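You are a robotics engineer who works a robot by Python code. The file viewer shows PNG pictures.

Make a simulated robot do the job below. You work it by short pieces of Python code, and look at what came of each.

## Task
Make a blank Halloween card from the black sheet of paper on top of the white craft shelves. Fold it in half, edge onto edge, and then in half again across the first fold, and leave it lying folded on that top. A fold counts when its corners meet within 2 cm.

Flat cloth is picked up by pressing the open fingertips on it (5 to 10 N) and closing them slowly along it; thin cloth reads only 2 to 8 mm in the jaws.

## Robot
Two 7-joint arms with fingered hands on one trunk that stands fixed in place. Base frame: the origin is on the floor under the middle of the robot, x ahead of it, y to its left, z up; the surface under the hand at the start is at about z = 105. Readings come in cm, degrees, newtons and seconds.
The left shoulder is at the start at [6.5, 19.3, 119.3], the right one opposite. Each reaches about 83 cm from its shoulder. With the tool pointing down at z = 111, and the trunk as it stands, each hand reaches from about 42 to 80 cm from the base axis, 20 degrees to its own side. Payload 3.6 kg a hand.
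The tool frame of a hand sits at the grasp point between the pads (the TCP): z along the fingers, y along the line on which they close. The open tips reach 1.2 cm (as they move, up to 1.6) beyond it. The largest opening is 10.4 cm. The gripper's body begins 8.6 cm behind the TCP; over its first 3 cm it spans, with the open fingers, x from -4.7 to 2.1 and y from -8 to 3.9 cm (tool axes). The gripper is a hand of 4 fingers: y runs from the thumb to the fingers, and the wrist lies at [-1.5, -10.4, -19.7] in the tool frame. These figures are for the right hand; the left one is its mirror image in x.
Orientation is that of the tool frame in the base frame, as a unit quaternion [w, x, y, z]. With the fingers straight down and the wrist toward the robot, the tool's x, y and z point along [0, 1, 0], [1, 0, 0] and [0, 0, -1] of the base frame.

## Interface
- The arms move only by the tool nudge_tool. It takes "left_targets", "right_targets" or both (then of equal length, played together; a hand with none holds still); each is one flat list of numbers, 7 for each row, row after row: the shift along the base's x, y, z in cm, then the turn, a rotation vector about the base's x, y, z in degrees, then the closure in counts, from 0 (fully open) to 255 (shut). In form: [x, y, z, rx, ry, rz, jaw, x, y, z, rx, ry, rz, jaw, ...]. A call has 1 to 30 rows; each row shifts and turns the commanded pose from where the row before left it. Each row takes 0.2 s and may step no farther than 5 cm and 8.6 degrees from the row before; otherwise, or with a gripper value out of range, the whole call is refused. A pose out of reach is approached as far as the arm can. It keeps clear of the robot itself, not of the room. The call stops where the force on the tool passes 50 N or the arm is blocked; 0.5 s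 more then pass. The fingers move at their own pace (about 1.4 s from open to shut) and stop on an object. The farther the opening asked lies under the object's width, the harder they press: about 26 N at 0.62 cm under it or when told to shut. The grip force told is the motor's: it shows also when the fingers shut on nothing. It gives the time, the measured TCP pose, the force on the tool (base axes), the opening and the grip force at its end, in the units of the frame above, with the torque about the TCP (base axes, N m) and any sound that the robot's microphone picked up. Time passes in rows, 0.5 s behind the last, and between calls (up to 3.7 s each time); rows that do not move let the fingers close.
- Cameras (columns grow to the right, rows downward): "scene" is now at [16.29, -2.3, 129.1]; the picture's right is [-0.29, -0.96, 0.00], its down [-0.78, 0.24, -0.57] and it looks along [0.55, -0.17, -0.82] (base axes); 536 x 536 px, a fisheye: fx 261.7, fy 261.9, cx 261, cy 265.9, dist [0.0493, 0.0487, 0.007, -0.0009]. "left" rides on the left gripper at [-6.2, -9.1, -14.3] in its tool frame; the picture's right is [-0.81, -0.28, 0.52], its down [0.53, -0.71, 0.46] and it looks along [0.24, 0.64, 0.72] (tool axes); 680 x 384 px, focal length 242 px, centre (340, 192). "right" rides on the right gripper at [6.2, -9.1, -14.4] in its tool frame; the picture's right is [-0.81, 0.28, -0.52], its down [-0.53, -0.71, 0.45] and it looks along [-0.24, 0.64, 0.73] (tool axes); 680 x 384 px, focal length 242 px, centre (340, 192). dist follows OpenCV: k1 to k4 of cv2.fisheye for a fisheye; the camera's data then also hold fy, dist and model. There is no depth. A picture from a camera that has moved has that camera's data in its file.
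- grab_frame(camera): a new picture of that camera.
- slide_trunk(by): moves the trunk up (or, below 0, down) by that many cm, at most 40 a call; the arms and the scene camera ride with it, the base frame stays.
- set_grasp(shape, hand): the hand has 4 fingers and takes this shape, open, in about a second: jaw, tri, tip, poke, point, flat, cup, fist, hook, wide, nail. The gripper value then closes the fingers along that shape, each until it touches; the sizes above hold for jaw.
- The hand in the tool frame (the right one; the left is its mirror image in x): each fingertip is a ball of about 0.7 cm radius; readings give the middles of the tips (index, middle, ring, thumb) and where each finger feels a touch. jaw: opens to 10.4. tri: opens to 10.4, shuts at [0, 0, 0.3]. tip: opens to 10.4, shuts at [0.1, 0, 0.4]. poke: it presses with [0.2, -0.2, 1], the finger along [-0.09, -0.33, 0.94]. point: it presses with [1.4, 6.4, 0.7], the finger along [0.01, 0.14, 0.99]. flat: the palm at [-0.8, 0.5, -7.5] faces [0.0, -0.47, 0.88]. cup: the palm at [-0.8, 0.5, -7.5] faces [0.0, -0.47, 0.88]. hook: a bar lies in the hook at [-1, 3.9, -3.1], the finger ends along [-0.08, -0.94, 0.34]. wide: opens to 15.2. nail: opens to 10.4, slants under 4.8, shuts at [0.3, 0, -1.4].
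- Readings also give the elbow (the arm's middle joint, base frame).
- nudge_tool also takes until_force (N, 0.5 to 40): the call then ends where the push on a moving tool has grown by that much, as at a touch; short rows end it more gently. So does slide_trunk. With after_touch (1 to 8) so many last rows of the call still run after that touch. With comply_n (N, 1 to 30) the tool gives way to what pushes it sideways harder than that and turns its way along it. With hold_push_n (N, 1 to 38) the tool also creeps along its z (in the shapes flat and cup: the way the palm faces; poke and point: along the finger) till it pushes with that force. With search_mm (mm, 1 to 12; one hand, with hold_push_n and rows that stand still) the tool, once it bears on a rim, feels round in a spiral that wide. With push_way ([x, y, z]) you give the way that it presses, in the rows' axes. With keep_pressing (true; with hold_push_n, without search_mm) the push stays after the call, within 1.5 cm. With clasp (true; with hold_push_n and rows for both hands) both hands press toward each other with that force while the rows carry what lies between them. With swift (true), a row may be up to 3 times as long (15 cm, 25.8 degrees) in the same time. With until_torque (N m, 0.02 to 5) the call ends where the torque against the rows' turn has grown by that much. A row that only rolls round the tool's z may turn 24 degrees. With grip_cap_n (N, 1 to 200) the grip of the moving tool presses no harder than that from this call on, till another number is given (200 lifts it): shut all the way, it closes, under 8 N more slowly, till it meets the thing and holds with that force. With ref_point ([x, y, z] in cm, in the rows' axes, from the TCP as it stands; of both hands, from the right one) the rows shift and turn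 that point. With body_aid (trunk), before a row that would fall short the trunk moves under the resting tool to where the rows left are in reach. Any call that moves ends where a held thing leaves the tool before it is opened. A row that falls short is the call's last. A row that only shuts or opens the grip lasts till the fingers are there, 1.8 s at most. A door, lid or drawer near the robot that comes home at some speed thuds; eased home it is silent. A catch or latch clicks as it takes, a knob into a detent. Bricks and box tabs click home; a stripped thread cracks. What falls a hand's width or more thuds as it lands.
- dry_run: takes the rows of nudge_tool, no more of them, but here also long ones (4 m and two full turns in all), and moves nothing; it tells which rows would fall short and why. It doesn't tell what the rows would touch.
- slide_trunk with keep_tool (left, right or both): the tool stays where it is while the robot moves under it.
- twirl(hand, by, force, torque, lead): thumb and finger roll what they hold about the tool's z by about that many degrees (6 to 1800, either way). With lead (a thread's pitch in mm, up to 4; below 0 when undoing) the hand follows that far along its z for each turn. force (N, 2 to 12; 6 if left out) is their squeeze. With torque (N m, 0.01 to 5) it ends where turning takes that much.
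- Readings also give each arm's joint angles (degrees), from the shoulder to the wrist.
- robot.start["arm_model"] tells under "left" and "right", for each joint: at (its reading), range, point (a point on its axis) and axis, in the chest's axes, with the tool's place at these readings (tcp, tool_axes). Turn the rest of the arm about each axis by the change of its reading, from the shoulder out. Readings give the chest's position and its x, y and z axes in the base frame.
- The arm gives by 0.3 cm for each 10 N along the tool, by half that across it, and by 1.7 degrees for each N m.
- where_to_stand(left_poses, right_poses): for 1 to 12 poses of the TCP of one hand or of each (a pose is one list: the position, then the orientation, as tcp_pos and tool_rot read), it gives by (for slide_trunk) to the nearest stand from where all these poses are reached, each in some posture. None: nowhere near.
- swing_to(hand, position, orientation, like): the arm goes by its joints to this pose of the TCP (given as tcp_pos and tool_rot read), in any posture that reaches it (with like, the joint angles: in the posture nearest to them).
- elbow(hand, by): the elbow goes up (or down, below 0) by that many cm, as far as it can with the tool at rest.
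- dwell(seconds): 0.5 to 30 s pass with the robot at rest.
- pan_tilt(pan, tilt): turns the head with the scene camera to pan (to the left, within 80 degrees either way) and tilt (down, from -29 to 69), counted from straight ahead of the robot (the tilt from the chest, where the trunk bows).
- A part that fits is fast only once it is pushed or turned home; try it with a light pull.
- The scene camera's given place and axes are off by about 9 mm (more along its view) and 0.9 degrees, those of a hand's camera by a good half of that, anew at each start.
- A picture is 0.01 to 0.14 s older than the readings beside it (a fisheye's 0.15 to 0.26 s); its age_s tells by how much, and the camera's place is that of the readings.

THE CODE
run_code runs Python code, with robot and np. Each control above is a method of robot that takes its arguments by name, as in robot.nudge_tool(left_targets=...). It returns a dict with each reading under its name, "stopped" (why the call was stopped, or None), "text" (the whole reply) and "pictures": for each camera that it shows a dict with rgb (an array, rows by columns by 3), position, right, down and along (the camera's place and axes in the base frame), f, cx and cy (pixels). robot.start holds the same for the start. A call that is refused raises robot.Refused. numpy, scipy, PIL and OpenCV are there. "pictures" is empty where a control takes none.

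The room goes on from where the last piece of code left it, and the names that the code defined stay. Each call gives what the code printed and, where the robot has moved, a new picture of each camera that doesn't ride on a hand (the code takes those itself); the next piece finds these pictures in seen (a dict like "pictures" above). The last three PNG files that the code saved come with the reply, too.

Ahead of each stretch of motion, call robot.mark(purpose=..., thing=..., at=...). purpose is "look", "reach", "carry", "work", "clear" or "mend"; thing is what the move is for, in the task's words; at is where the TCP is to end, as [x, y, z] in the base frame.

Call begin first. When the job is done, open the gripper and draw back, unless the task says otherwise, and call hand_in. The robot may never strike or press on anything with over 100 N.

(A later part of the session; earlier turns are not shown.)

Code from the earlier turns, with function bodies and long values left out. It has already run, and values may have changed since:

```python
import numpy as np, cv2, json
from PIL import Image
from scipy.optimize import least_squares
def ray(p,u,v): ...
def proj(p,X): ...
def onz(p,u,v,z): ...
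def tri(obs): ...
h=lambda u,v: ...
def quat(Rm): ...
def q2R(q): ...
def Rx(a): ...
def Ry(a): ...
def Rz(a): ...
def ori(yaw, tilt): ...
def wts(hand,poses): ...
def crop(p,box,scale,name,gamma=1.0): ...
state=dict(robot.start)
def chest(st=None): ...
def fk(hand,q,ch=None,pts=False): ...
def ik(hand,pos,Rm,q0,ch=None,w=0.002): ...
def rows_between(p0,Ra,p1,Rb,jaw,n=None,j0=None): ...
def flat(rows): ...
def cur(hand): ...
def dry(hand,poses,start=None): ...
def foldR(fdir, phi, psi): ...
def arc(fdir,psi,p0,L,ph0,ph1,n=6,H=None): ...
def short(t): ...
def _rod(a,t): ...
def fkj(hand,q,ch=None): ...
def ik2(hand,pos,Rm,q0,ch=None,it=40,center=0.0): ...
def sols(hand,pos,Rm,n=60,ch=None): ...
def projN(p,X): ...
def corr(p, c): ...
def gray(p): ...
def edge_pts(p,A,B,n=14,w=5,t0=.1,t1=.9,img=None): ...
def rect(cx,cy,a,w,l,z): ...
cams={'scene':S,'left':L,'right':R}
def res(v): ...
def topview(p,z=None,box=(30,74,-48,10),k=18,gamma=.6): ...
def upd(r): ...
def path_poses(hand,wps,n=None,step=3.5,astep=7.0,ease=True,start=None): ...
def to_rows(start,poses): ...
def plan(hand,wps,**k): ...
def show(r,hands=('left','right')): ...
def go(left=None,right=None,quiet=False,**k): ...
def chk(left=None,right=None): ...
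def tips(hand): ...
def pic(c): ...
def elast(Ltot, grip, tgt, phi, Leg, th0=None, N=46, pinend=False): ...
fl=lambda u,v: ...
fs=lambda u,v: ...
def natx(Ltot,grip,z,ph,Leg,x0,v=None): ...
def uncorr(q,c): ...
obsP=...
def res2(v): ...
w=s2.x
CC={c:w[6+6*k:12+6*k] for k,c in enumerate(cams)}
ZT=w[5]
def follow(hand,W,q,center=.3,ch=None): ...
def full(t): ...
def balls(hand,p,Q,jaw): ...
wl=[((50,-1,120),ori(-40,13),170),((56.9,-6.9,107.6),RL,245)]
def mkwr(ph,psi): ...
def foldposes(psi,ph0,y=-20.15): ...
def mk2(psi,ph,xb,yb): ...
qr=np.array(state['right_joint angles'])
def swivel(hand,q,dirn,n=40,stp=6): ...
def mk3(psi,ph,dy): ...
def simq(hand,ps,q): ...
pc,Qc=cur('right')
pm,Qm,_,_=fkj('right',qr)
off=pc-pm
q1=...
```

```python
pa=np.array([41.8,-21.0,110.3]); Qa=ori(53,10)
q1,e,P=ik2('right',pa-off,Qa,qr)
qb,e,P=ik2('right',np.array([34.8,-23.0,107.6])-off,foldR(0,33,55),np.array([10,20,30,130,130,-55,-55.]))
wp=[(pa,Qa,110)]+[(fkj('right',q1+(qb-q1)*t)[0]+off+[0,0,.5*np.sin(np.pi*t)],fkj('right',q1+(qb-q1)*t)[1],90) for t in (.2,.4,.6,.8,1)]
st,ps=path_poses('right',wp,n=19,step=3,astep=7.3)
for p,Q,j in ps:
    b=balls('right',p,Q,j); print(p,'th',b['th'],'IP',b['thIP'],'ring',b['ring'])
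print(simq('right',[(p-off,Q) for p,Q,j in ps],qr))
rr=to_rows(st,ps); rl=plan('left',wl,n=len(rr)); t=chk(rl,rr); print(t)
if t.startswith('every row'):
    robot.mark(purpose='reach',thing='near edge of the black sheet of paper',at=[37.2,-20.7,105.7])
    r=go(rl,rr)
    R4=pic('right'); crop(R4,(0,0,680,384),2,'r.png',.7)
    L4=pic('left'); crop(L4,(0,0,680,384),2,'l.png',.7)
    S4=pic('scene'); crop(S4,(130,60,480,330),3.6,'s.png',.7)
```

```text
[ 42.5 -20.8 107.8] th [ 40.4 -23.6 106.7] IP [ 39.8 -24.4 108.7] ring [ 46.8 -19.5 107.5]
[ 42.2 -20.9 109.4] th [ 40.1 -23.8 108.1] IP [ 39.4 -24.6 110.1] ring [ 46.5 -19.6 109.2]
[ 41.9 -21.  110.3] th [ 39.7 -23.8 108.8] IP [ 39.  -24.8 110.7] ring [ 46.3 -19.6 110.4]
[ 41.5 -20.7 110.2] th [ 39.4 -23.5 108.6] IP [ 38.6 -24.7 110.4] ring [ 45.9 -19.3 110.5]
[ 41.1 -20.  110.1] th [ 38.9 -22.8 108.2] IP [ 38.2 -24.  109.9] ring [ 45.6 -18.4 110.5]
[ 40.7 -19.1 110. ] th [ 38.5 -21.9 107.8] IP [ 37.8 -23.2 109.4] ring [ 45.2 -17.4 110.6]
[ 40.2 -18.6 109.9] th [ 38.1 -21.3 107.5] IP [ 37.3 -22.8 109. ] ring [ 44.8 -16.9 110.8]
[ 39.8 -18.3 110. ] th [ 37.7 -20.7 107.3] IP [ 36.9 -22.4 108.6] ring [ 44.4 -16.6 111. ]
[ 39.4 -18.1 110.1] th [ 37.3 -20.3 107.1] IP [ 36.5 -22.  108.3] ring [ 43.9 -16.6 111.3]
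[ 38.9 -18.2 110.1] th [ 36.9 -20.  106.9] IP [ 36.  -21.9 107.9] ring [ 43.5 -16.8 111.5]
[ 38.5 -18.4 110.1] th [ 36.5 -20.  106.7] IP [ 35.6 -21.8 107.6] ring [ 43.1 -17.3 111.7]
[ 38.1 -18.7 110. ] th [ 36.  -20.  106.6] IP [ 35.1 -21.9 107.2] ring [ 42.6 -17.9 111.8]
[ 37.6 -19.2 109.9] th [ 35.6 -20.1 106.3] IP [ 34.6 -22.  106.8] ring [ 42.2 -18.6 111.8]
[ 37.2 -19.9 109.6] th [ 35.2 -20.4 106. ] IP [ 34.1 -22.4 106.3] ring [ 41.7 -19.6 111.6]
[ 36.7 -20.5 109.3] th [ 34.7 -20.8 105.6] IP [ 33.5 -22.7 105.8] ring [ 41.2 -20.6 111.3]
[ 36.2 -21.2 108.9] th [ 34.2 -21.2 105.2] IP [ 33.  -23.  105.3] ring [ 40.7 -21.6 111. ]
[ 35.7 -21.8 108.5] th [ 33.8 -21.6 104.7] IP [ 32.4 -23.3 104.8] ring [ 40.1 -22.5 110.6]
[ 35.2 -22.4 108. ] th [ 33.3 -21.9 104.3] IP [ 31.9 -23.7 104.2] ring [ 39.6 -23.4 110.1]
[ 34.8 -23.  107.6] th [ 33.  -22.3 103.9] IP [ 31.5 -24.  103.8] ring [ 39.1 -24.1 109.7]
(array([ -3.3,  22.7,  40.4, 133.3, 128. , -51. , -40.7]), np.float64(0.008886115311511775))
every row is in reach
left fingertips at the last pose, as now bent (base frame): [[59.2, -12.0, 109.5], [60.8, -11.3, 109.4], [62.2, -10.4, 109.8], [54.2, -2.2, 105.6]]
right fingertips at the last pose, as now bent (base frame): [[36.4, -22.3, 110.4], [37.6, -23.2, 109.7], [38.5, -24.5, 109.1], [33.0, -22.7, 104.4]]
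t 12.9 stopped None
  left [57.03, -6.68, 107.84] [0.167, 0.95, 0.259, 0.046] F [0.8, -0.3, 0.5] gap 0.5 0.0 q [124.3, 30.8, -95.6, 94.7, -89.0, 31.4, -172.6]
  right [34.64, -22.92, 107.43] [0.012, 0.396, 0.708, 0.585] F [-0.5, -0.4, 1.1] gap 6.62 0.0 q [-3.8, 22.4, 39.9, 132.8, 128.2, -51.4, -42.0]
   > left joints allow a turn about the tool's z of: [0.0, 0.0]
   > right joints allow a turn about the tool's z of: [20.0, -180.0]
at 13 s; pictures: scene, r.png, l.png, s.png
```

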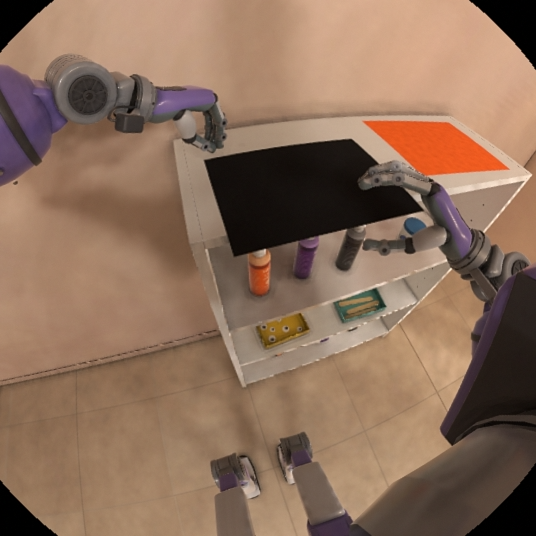

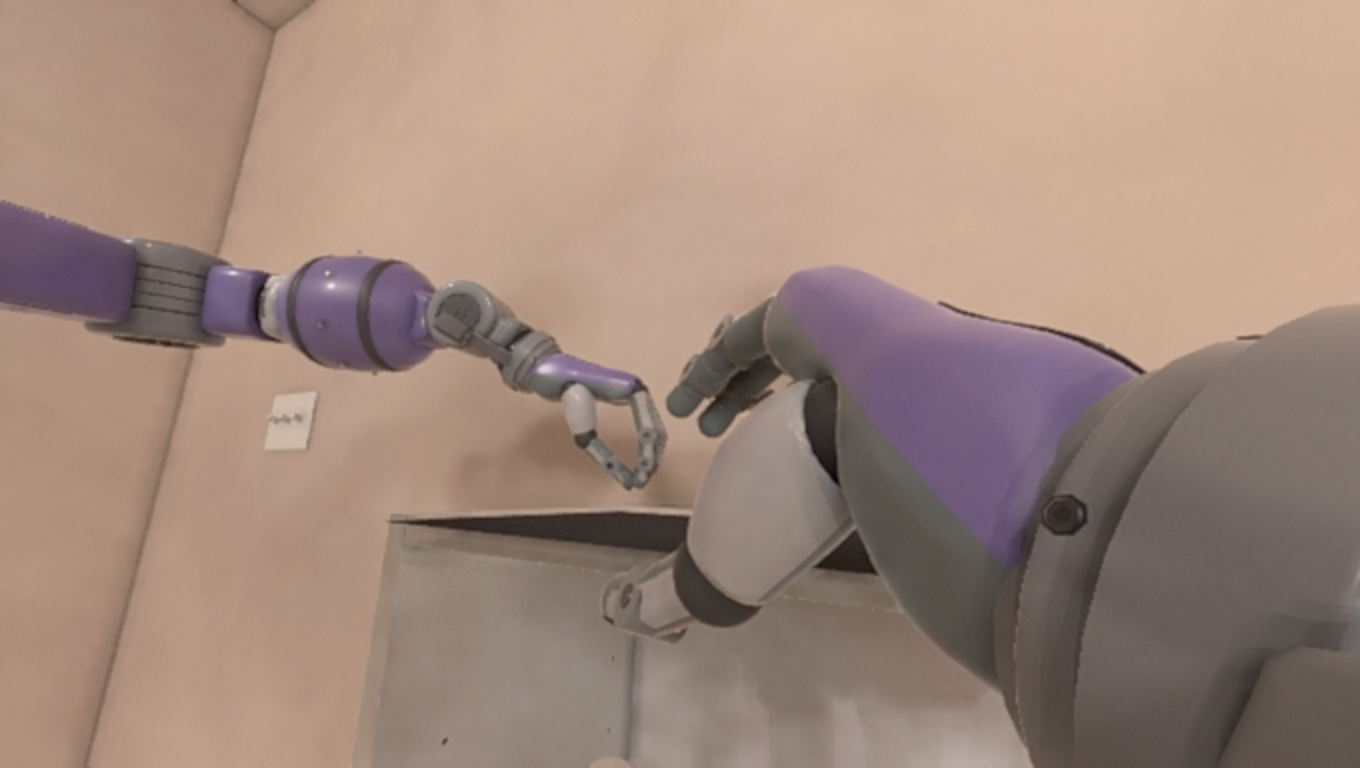

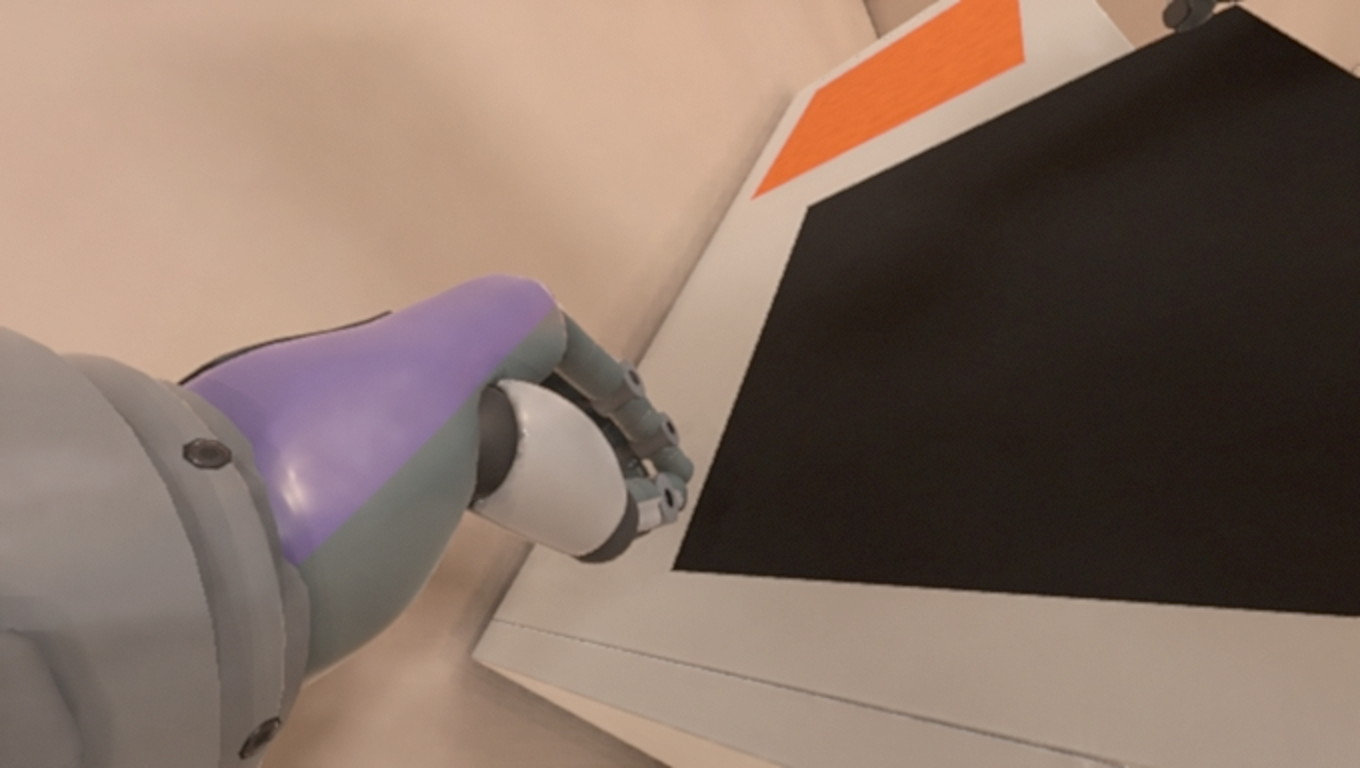

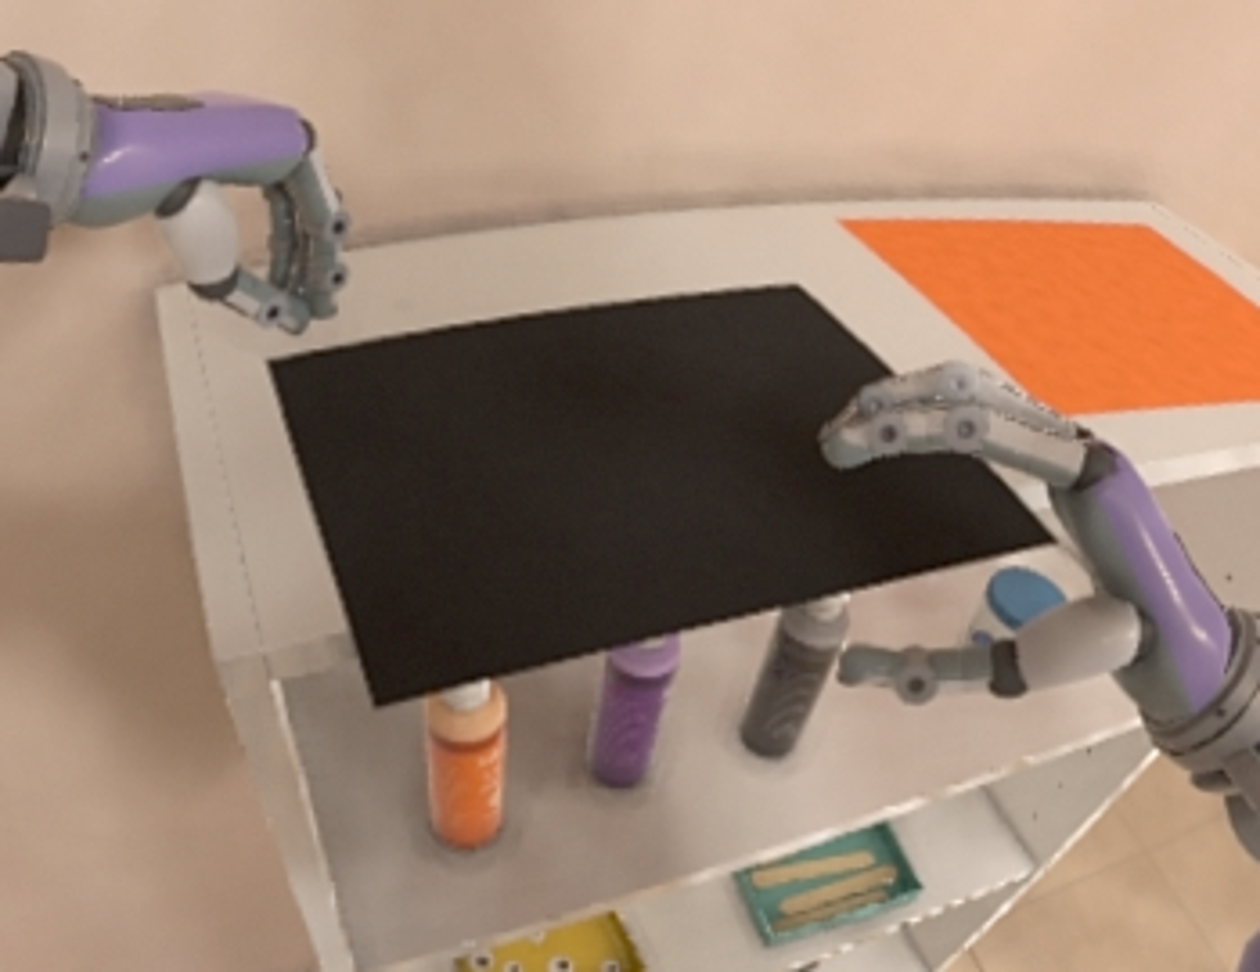

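```python
def over(p,polys=(),pts=(),box=None,scale=2,name='o.png',gamma=.7):
    box=box or (0,0,p['rgb'].shape[1],p['rgb'].shape[0])
    a=((p['rgb']/255.)**gamma*255).astype(np.uint8)[box[1]:box[3],box[0]:box[2]]
    im=cv2.resize(a,None,fx=scale,fy=scale,interpolation=cv2.INTER_CUBIC)
    T=lambda X:(projN(p,X)-box[:2]+.5)*scale-.5
    for poly in polys:
        for i in range(len(poly)-1):
            for t in np.linspace(0,1,16):
                u=T(np.array(poly[i])*(1-t)+np.array(poly[i+1])*t)
                if np.isfinite(u).all() and np.abs(u).max()<5000: cv2.circle(im,(int(u[0]),int(u[1])),1,(0,255,0),-1)
    for X in pts:
        u=T(X)
        if np.isfinite(u).all() and np.abs(u).max()<5000: cv2.drawMarker(im,(int(u[0]),int(u[1])),(255,255,0),cv2.MARKER_CROSS,9,1)
    Image.fromarray(im).save(name)
def tipb(hand):
    p,Q=cur(hand); return (np.array(state[hand+'_fingertips'])+[0,0,.5])@Q.T+p
SH=rect(w[34],w[35],w[36],w[3],w[4],w[5]); TOP=[(39.05,-60,ZT),(39.05,-.08,ZT),(69.2,-.08,ZT),(69.2,-60,ZT)]
al=list(tipb('left'))+list(tipb('right'))
over(R4,[SH+SH[:1],TOP],al,(170,150,480,340),4.4,'r.png'); over(L4,[SH+SH[:1],TOP],al,(220,0,680,384),3,'l.png'); over(S4,[SH+SH[:1],TOP],al,(150,90,460,290),4.4,'s.png')
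print(R4['position'],tipb('left'),state['left_fingertips'])
```

```text
[ 18.9 -31.3 107.2] [[ 57.1  -7.7 107.4]
 [ 58.5  -6.8 107.4]
 [ 59.8  -6.3 107.7]
 [ 57.   -6.8 107.4]] [[-0.48, 0.67, 0.24], [1.19, 0.63, 0.23], [2.64, 0.95, 0.01], [-0.05, -0.11, -0.04]]
at 13 s; pictures: r.png, l.png, s.png
```

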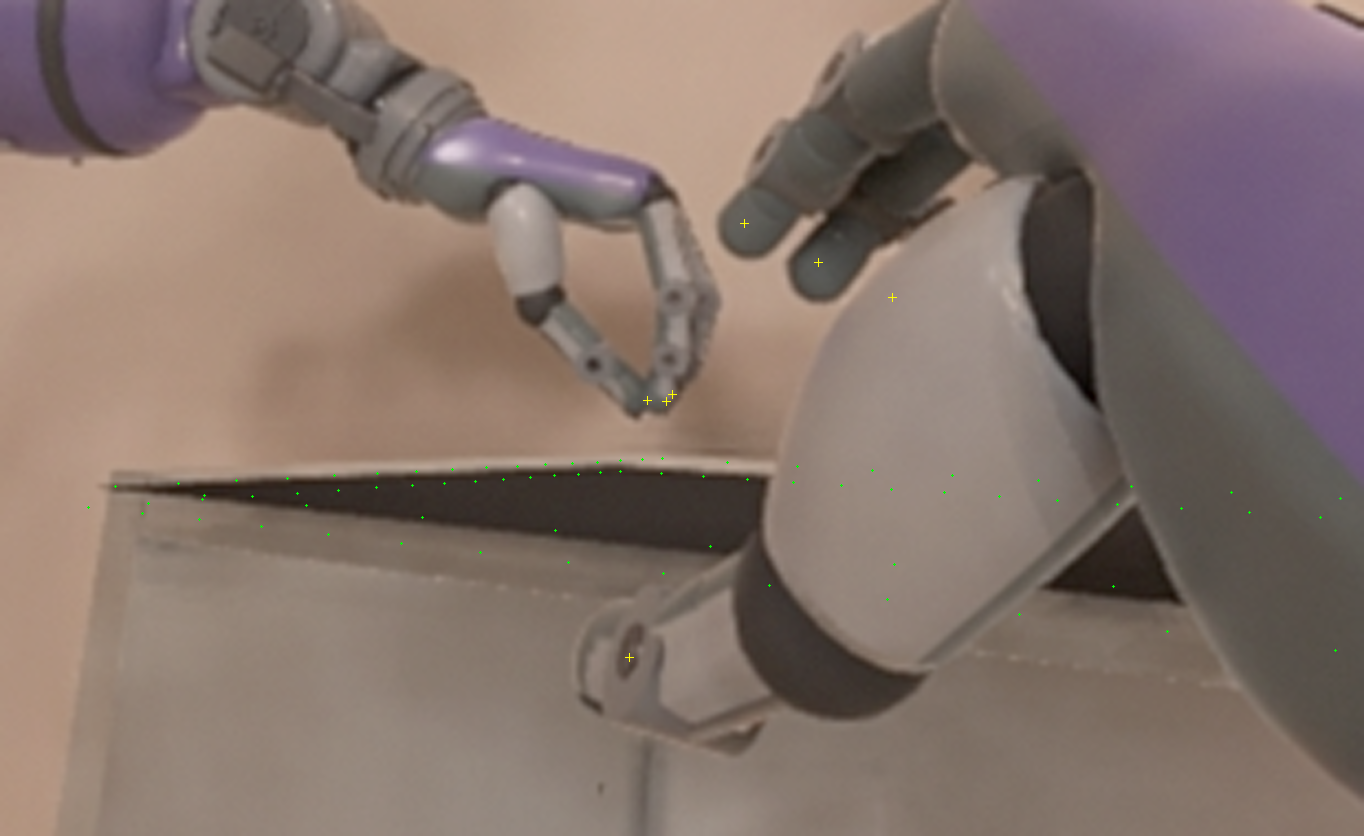

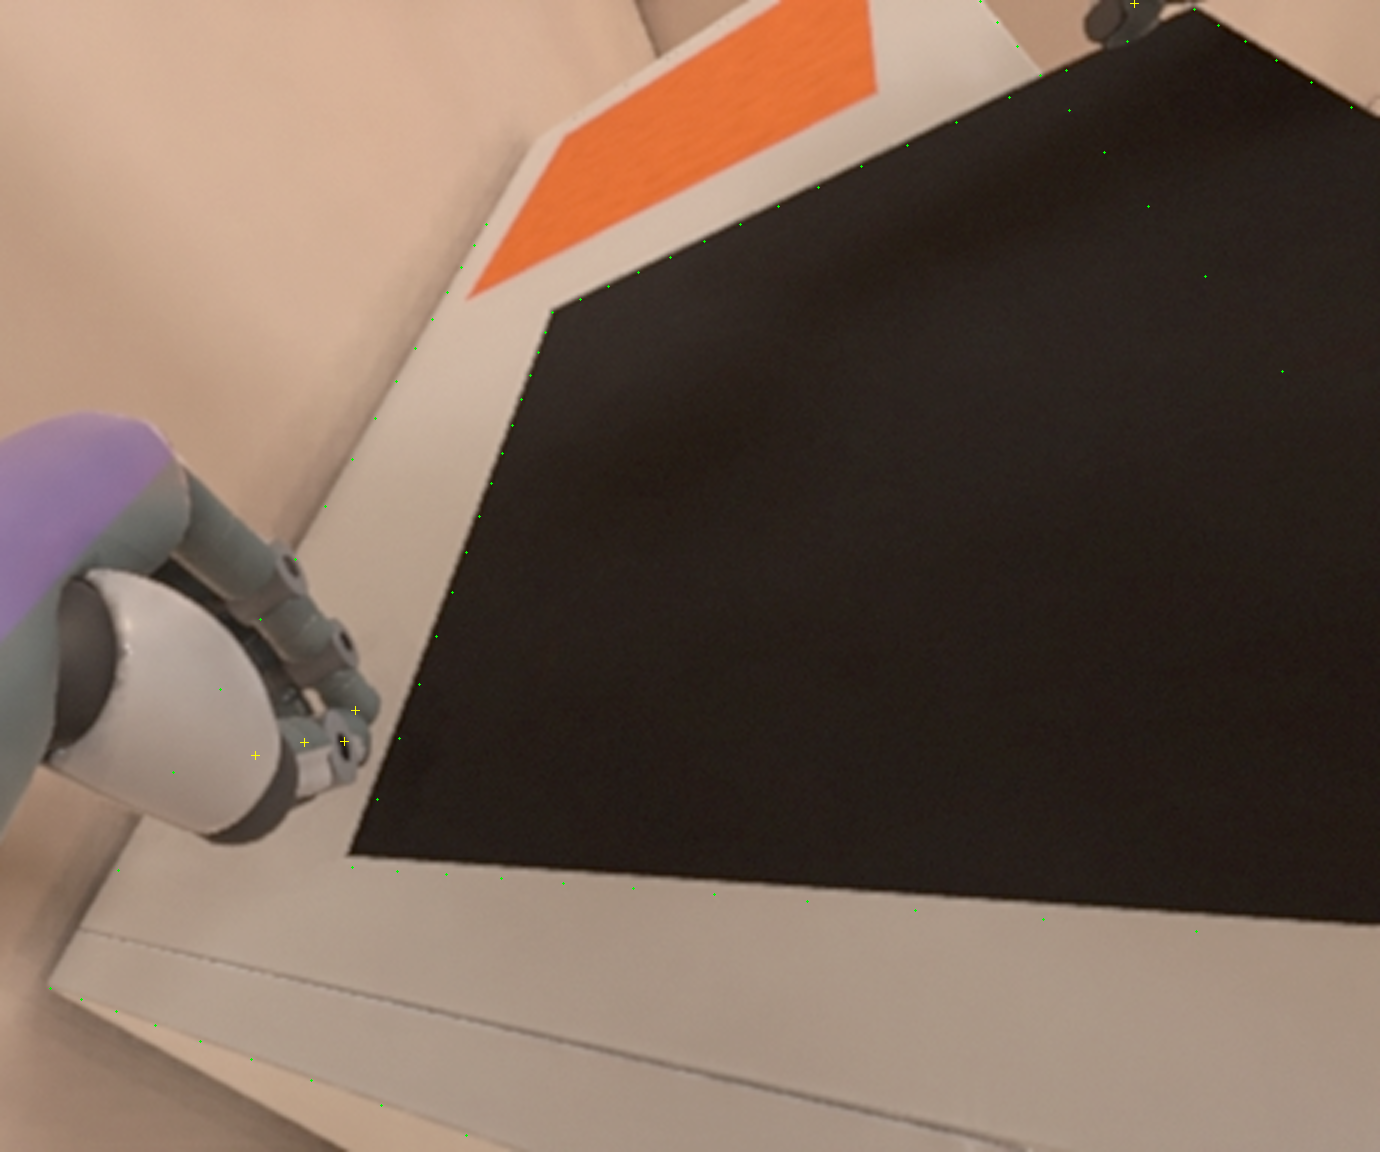

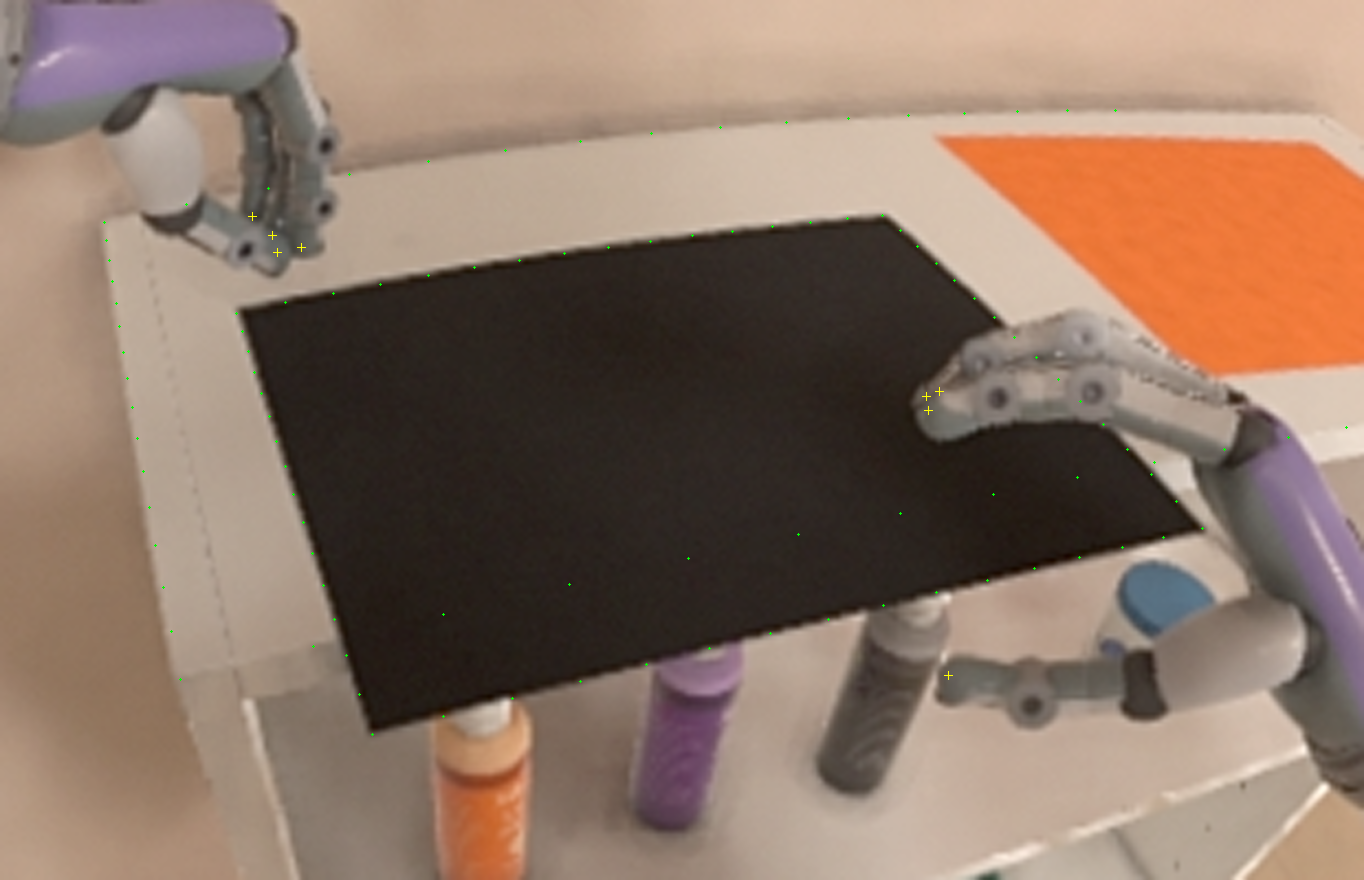

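```python
np.set_printoptions(precision=2,suppress=True,linewidth=160)
R4r,L4r,S4r=uncorr(R4,CC['right']),uncorr(L4,CC['left']),uncorr(S4,CC['scene'])
ub=lambda box,s:(lambda u,v:(box[0]+(u+.5)/s-.5,box[1]+(v+.5)/s-.5))
a=ub((170,150),4.4); b=ub((220,0),3)
obsP['tNL']+=[('right',R4r,a(110,472))]; obsP['tFL']+=[('right',R4r,a(640,457)),('left',L4r,b(50,987))]
obsP['bNL']+=[('right',R4r,a(98,487))]; obsP['bFL']+=[('right',R4r,a(625,467)),('left',L4r,b(346,856))]
obsP['bFR']+=[('left',L4r,b(552,311))]; obsP['bNR']+=[('left',L4r,b(1195,9))]
s2=least_squares(res2,w); w=s2.x
print(w[:6],w[6:24].reshape(3,6),w[24:34].reshape(-1,2),w[34:],np.sqrt(np.mean(s2.fun**2)))
SH=rect(w[34],w[35],w[36],w[3],w[4],w[5]); print(np.array(SH))
CC={c:w[6+6*k:12+6*k] for k,c in enumerate(cams)}; ZT=w[5]
print(state['right_fingertips'])
```

```text
[ 54.02 -20.01   1.79  22.87  30.45 104.77] [[ 0.05 -0.05 -0.38  0.41  0.36  0.98]
 [ 0.23 -0.42 -0.61  0.22  0.06 -0.36]
 [ 0.43 -0.21 -0.14  0.19  0.08 -0.16]] [[ 66.19 -43.62]
 [ 43.32 -42.34]
 [ 41.72 -72.93]
 [ 69.03   0.05]
 [ 38.98  -0.13]] [ 46.8  -20.16   0.15   0.63] 0.508741295195915
[[ 58.19  -4.9  104.77]
 [ 58.27 -35.35 104.77]
 [ 35.4  -35.41 104.77]
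 [ 35.33  -4.96 104.77]]
[[0.62, 3.95, 0.46], [-1.14, 4.16, 0.48], [-2.72, 4.09, 0.06], [-0.04, -4.21, 0.31]]
at 13 s; pictures: none, as the robot has not moved
```

```python
Rg=foldR(0,20,55)
st,ps=path_poses('right',[((35.5,-22.3,106.3),foldR(0,23,55),100),((37.45,-20.6,105.9),Rg,125)],n=7)
for p,Q,j in ps:
    b=balls('right',p,Q,j); print(p,'th',b['th'],'IP',b['thIP'])
rr=to_rows(st,ps); rl=plan('left',[((56.6,-6.7,106.3),ori(-57,20),245)],n=7)
t=chk(rl,rr); print(t)
assert t.startswith('every row')
robot.mark(purpose='reach',thing='near edge of the black sheet of paper',at=[37.45,-20.6,105.9])
r=go(rl,rr)
robot.mark(purpose='work',thing='far-left corner of the black sheet of paper',at=[56.6,-6.7,105.8])
r=go(left=[[0,0,-.15,0,0,0,245]]*2+[[0,0,0,0,0,0,245]]*3,hold_push_n=6,push_way=[0,0,-1],keep_pressing=True)
R5=pic('right'); crop(R5,(170,130,480,350),4,'r.png',.7)
L5=pic('left'); crop(L5,(220,0,680,384),2.6,'l.png',.7)
S5=pic('scene'); crop(S5,(150,90,460,290),4.4,'s.png',.7)
print(tipb('left'),tipb('right'))
```

```text
[ 34.67 -22.9  107.21] th [ 32.95 -22.21 103.48] IP [ 31.48 -23.89 103.33]
[ 34.78 -22.82 106.95] th [ 33.24 -22.13 103.18] IP [ 31.77 -23.81 102.98]
[ 35.01 -22.66 106.67] th [ 33.65 -21.97 102.89] IP [ 32.2  -23.64 102.61]
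[ 35.34 -22.42 106.4 ] th [ 34.17 -21.73 102.61] IP [ 32.73 -23.41 102.27]
[ 35.82 -22.03 106.18] th [ 34.85 -21.34 102.5 ] IP [ 33.42 -23.02 102.11]
[ 36.68 -21.28 106.01] th [ 35.86 -20.59 102.51] IP [ 34.44 -22.27 102.09]
[ 37.45 -20.6  105.9 ] th [ 36.74 -19.9  102.54] IP [ 35.33 -21.58 102.09]
every row is in reach
left fingertips at the last pose, as now bent (base frame): [[56.6, -7.7, 106.3], [57.8, -6.7, 106.3], [59.4, -6.1, 106.7], [56.5, -6.7, 106.3]]
right fingertips at the last pose, as now bent (base frame): [[38.7, -19.9, 109.8], [40.0, -20.9, 109.3], [41.1, -22.2, 108.9], [36.3, -20.4, 101.9]]
t 14.8 stopped None
  left [56.54, -6.73, 106.5] [0.167, 0.945, 0.278, 0.049] F [-0.7, 1.7, 5.3] gap 0.34 0.2 q [124.2, 31.2, -97.7, 97.6, -97.8, 29.9, -162.7]
  right [37.59, -20.47, 105.85] [0.09, 0.326, 0.703, 0.626] F [-0.3, 0.3, -0.4] gap 5.31 0.0 q [6.3, 14.0, 31.7, 125.6, 128.2, -57.6, -58.5]
   > left joints allow a turn about the tool's z of: [0.0, 0.0]
   > right joints allow a turn about the tool's z of: [40.0, -160.0]
t 16.0 stopped None
  left [56.54, -6.73, 106.52] [0.167, 0.944, 0.279, 0.05] F [-0.4, -0.7, 4.4] gap 0.35 0.1 q [124.2, 31.2, -97.6, 97.6, -97.8, 29.9, -162.7]
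   > left_mean force: [-0.67, 1.99, 7.69]
   > right_mean force: [-0.26, -0.32, 0.02]
   > left joints allow a turn about the tool's z of: [0.0, 0.0]
[[ 56.64  -7.98 106.03]
 [ 58.09  -7.12 105.97]
 [ 59.34  -6.19 106.37]
 [ 56.28  -6.16 105.46]] [[ 38.74 -19.47 108.87]
 [ 40.12 -20.36 108.44]
 [ 41.1  -21.58 108.17]
 [ 36.82 -19.84 102.56]]
at 16 s; pictures: scene, r.png, l.png, s.png
```

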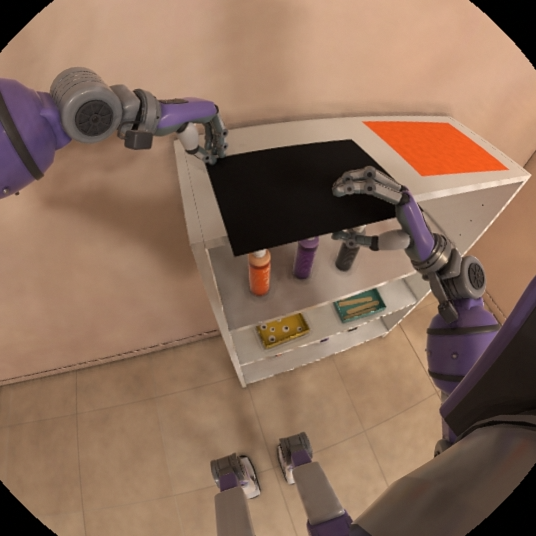

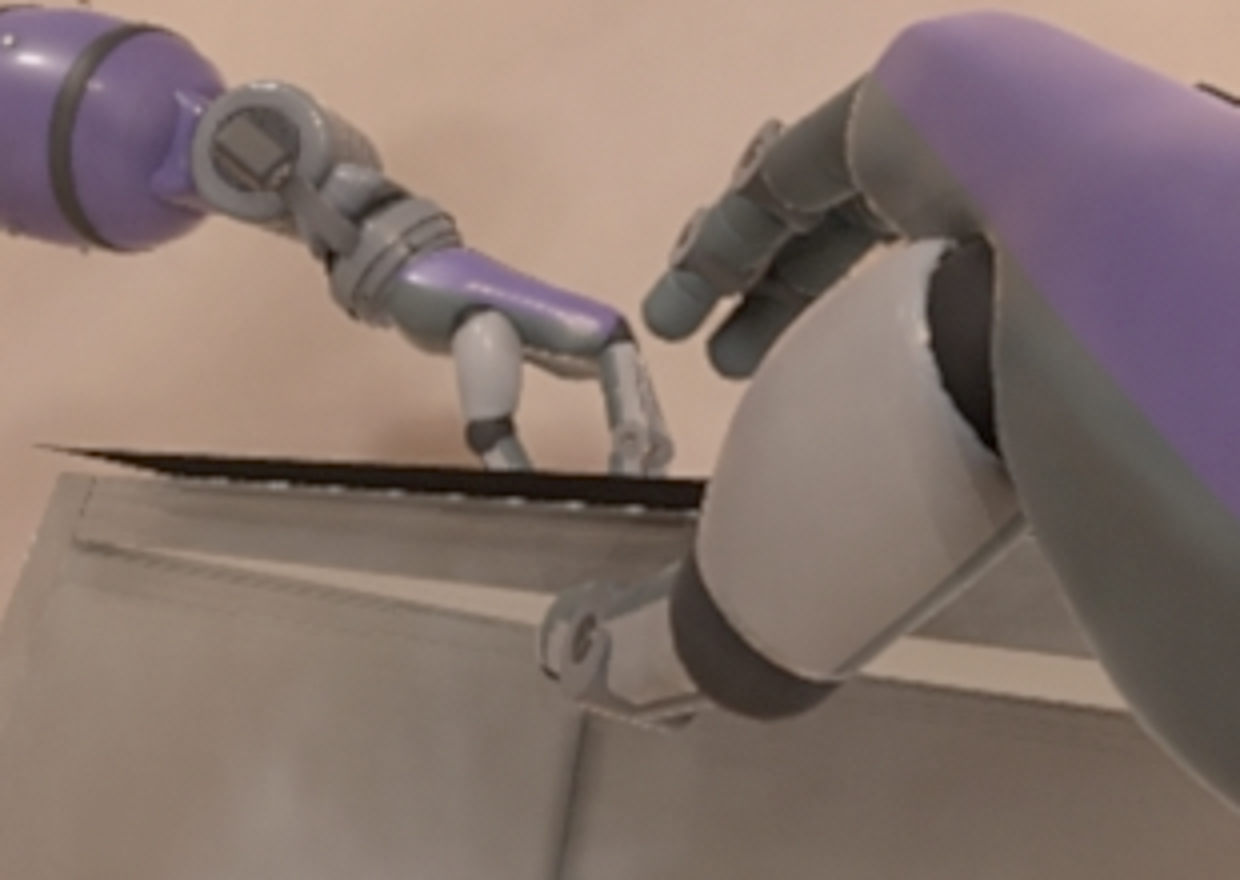

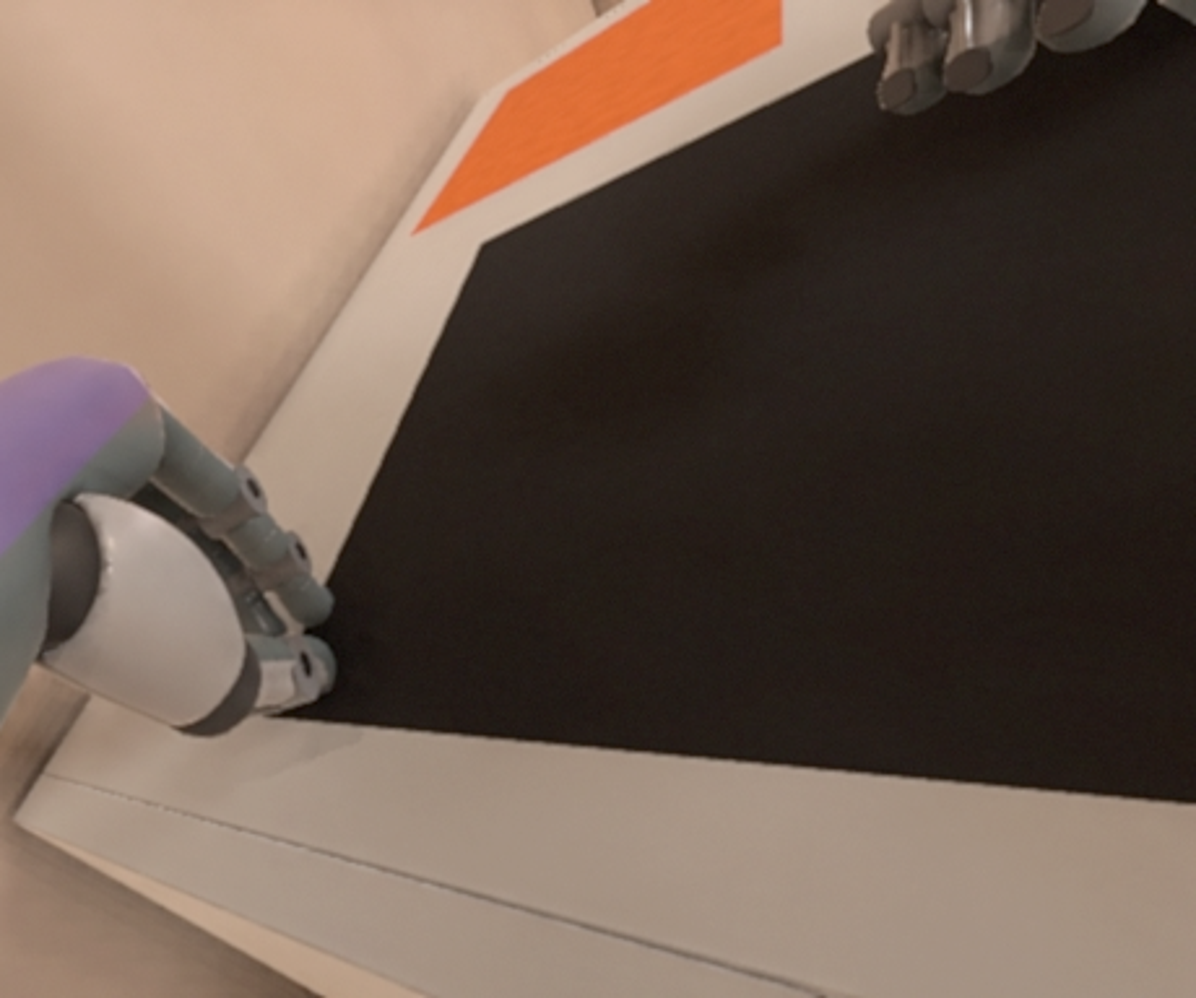

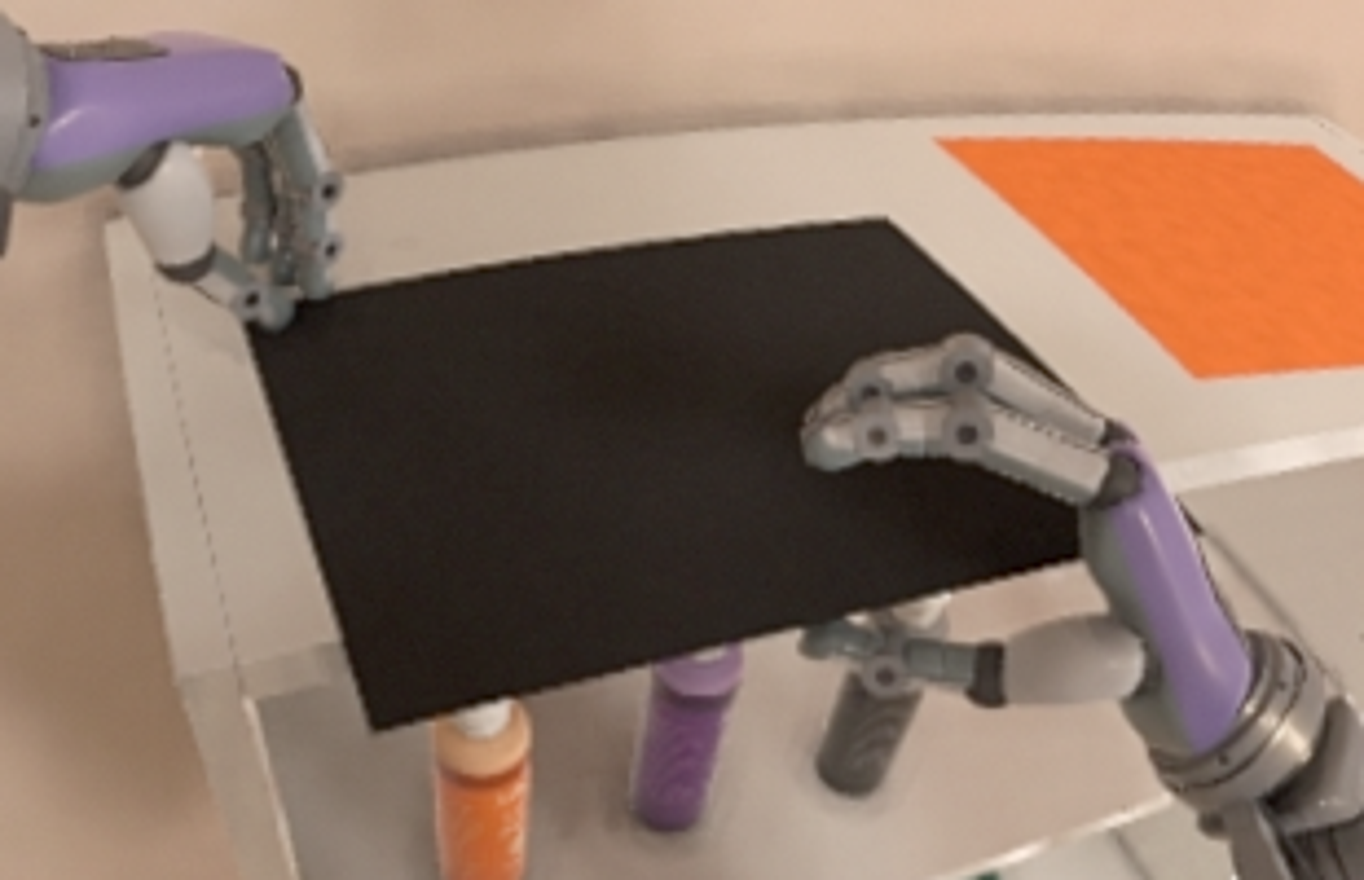

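```python
robot.mark(purpose='reach',thing='near edge of the black sheet of paper',at=[37.5,-20.5,106.0])
r=go(right=[[0,0,.03,0,0,0,j] for j in (155,185,210,230,245,255)]+[[0,0,0,0,0,0,255]]*2,grip_cap_n=12)
print(r['text'])
def shots(rb=(170,130,480,350),lb=(220,0,680,384),sb=(150,90,460,290),g=.7):
    global Rp,Lp,Sp
    Rp,Lp,Sp=pic('right'),pic('left'),pic('scene')
    for p,b,n in((Rp,rb,'r.png'),(Lp,lb,'l.png'),(Sp,sb,'s.png')):
        crop(p,b,min(1360/(b[2]-b[0]),1000/(b[3]-b[1])),n,g)
shots(); print(tipb('right'))
```

```text
t 20.5 stopped None
  right [37.52, -20.75, 106.01] [0.09, 0.326, 0.703, 0.626] F [0.0, 0.2, -0.1] gap 0.55 12.1 q [6.0, 14.8, 31.9, 126.3, 128.8, -56.8, -58.2]
   > left_mean force: [1.54, -0.57, 5.04]
   > right_mean force: [-0.2, 0.19, 0.29]
   > right joints allow a turn about the tool's z of: [40.0, -160.0]
time: 20.5
left_tcp_pos: [56.55, -6.77, 106.58]
left_tool_rot: [0.168, 0.944, 0.278, 0.049]
left_contact_force: [0.9, -0.3, 5.6]
left_mean force: [1.54, -0.57, 5.04]
left_still pressing with: 6
left_ft_torque: [-0.02, 0.03, -0.02]
left_finger_gap: 0.6
left_grip_force: 0.0
left_shape: jaw
left_fingertips: [[-0.6, 0.87, 0.34], [1.09, 0.91, 0.42], [2.64, 0.95, 0.01], [0.02, -1.07, 0.21]]
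left_touch: [-, -, -, [-0.4, -1.34, 1.14]]
left_joint angles: [124.5, 31.2, -97.3, 97.6, -97.7, 30.1, -162.8]
left_elbow: [34.37, 32.95, 123.0]
right_tcp_pos: [37.52, -20.75, 106.01]
right_tool_rot: [0.09, 0.326, 0.703, 0.626]
right_contact_force: [0.0, 0.2, -0.1]
right_mean force: [-0.2, 0.19, 0.29]
right_ft_torque: [-0.01, 0.05, 0.02]
right_finger_gap: 0.55
right_grip_force: 12.1
right_shape: jaw
right_fingertips: [[0.57, 0.95, 0.28], [-1.1, 0.65, 0.26], [-2.74, 0.62, 0.03], [0.03, -0.43, 0.12]]
right_joint angles: [6.0, 14.8, 31.9, 126.3, 128.8, -56.8, -58.2]
right_elbow: [-1.5, -28.52, 90.34]
right joints allow a turn about the tool's z of: [40.0, -160.0]
trunk travel left (down, up): [-42.5, 11.2]
chest position: [4.62, -0.01, 120.07]
chest axes: [[0.8984, 0.0, -0.4393], [0.0, 1.0, 0.0], [0.4393, 0.0, 0.8984]]
head pan, tilt: [-16.8, 54.9]
[[ 37.83 -19.78 106.91]
 [ 39.   -20.75 106.16]
 [ 40.13 -21.88 105.71]
 [ 37.68 -20.23 105.49]]
at 20 s; pictures: scene, r.png, l.png, s.png
```

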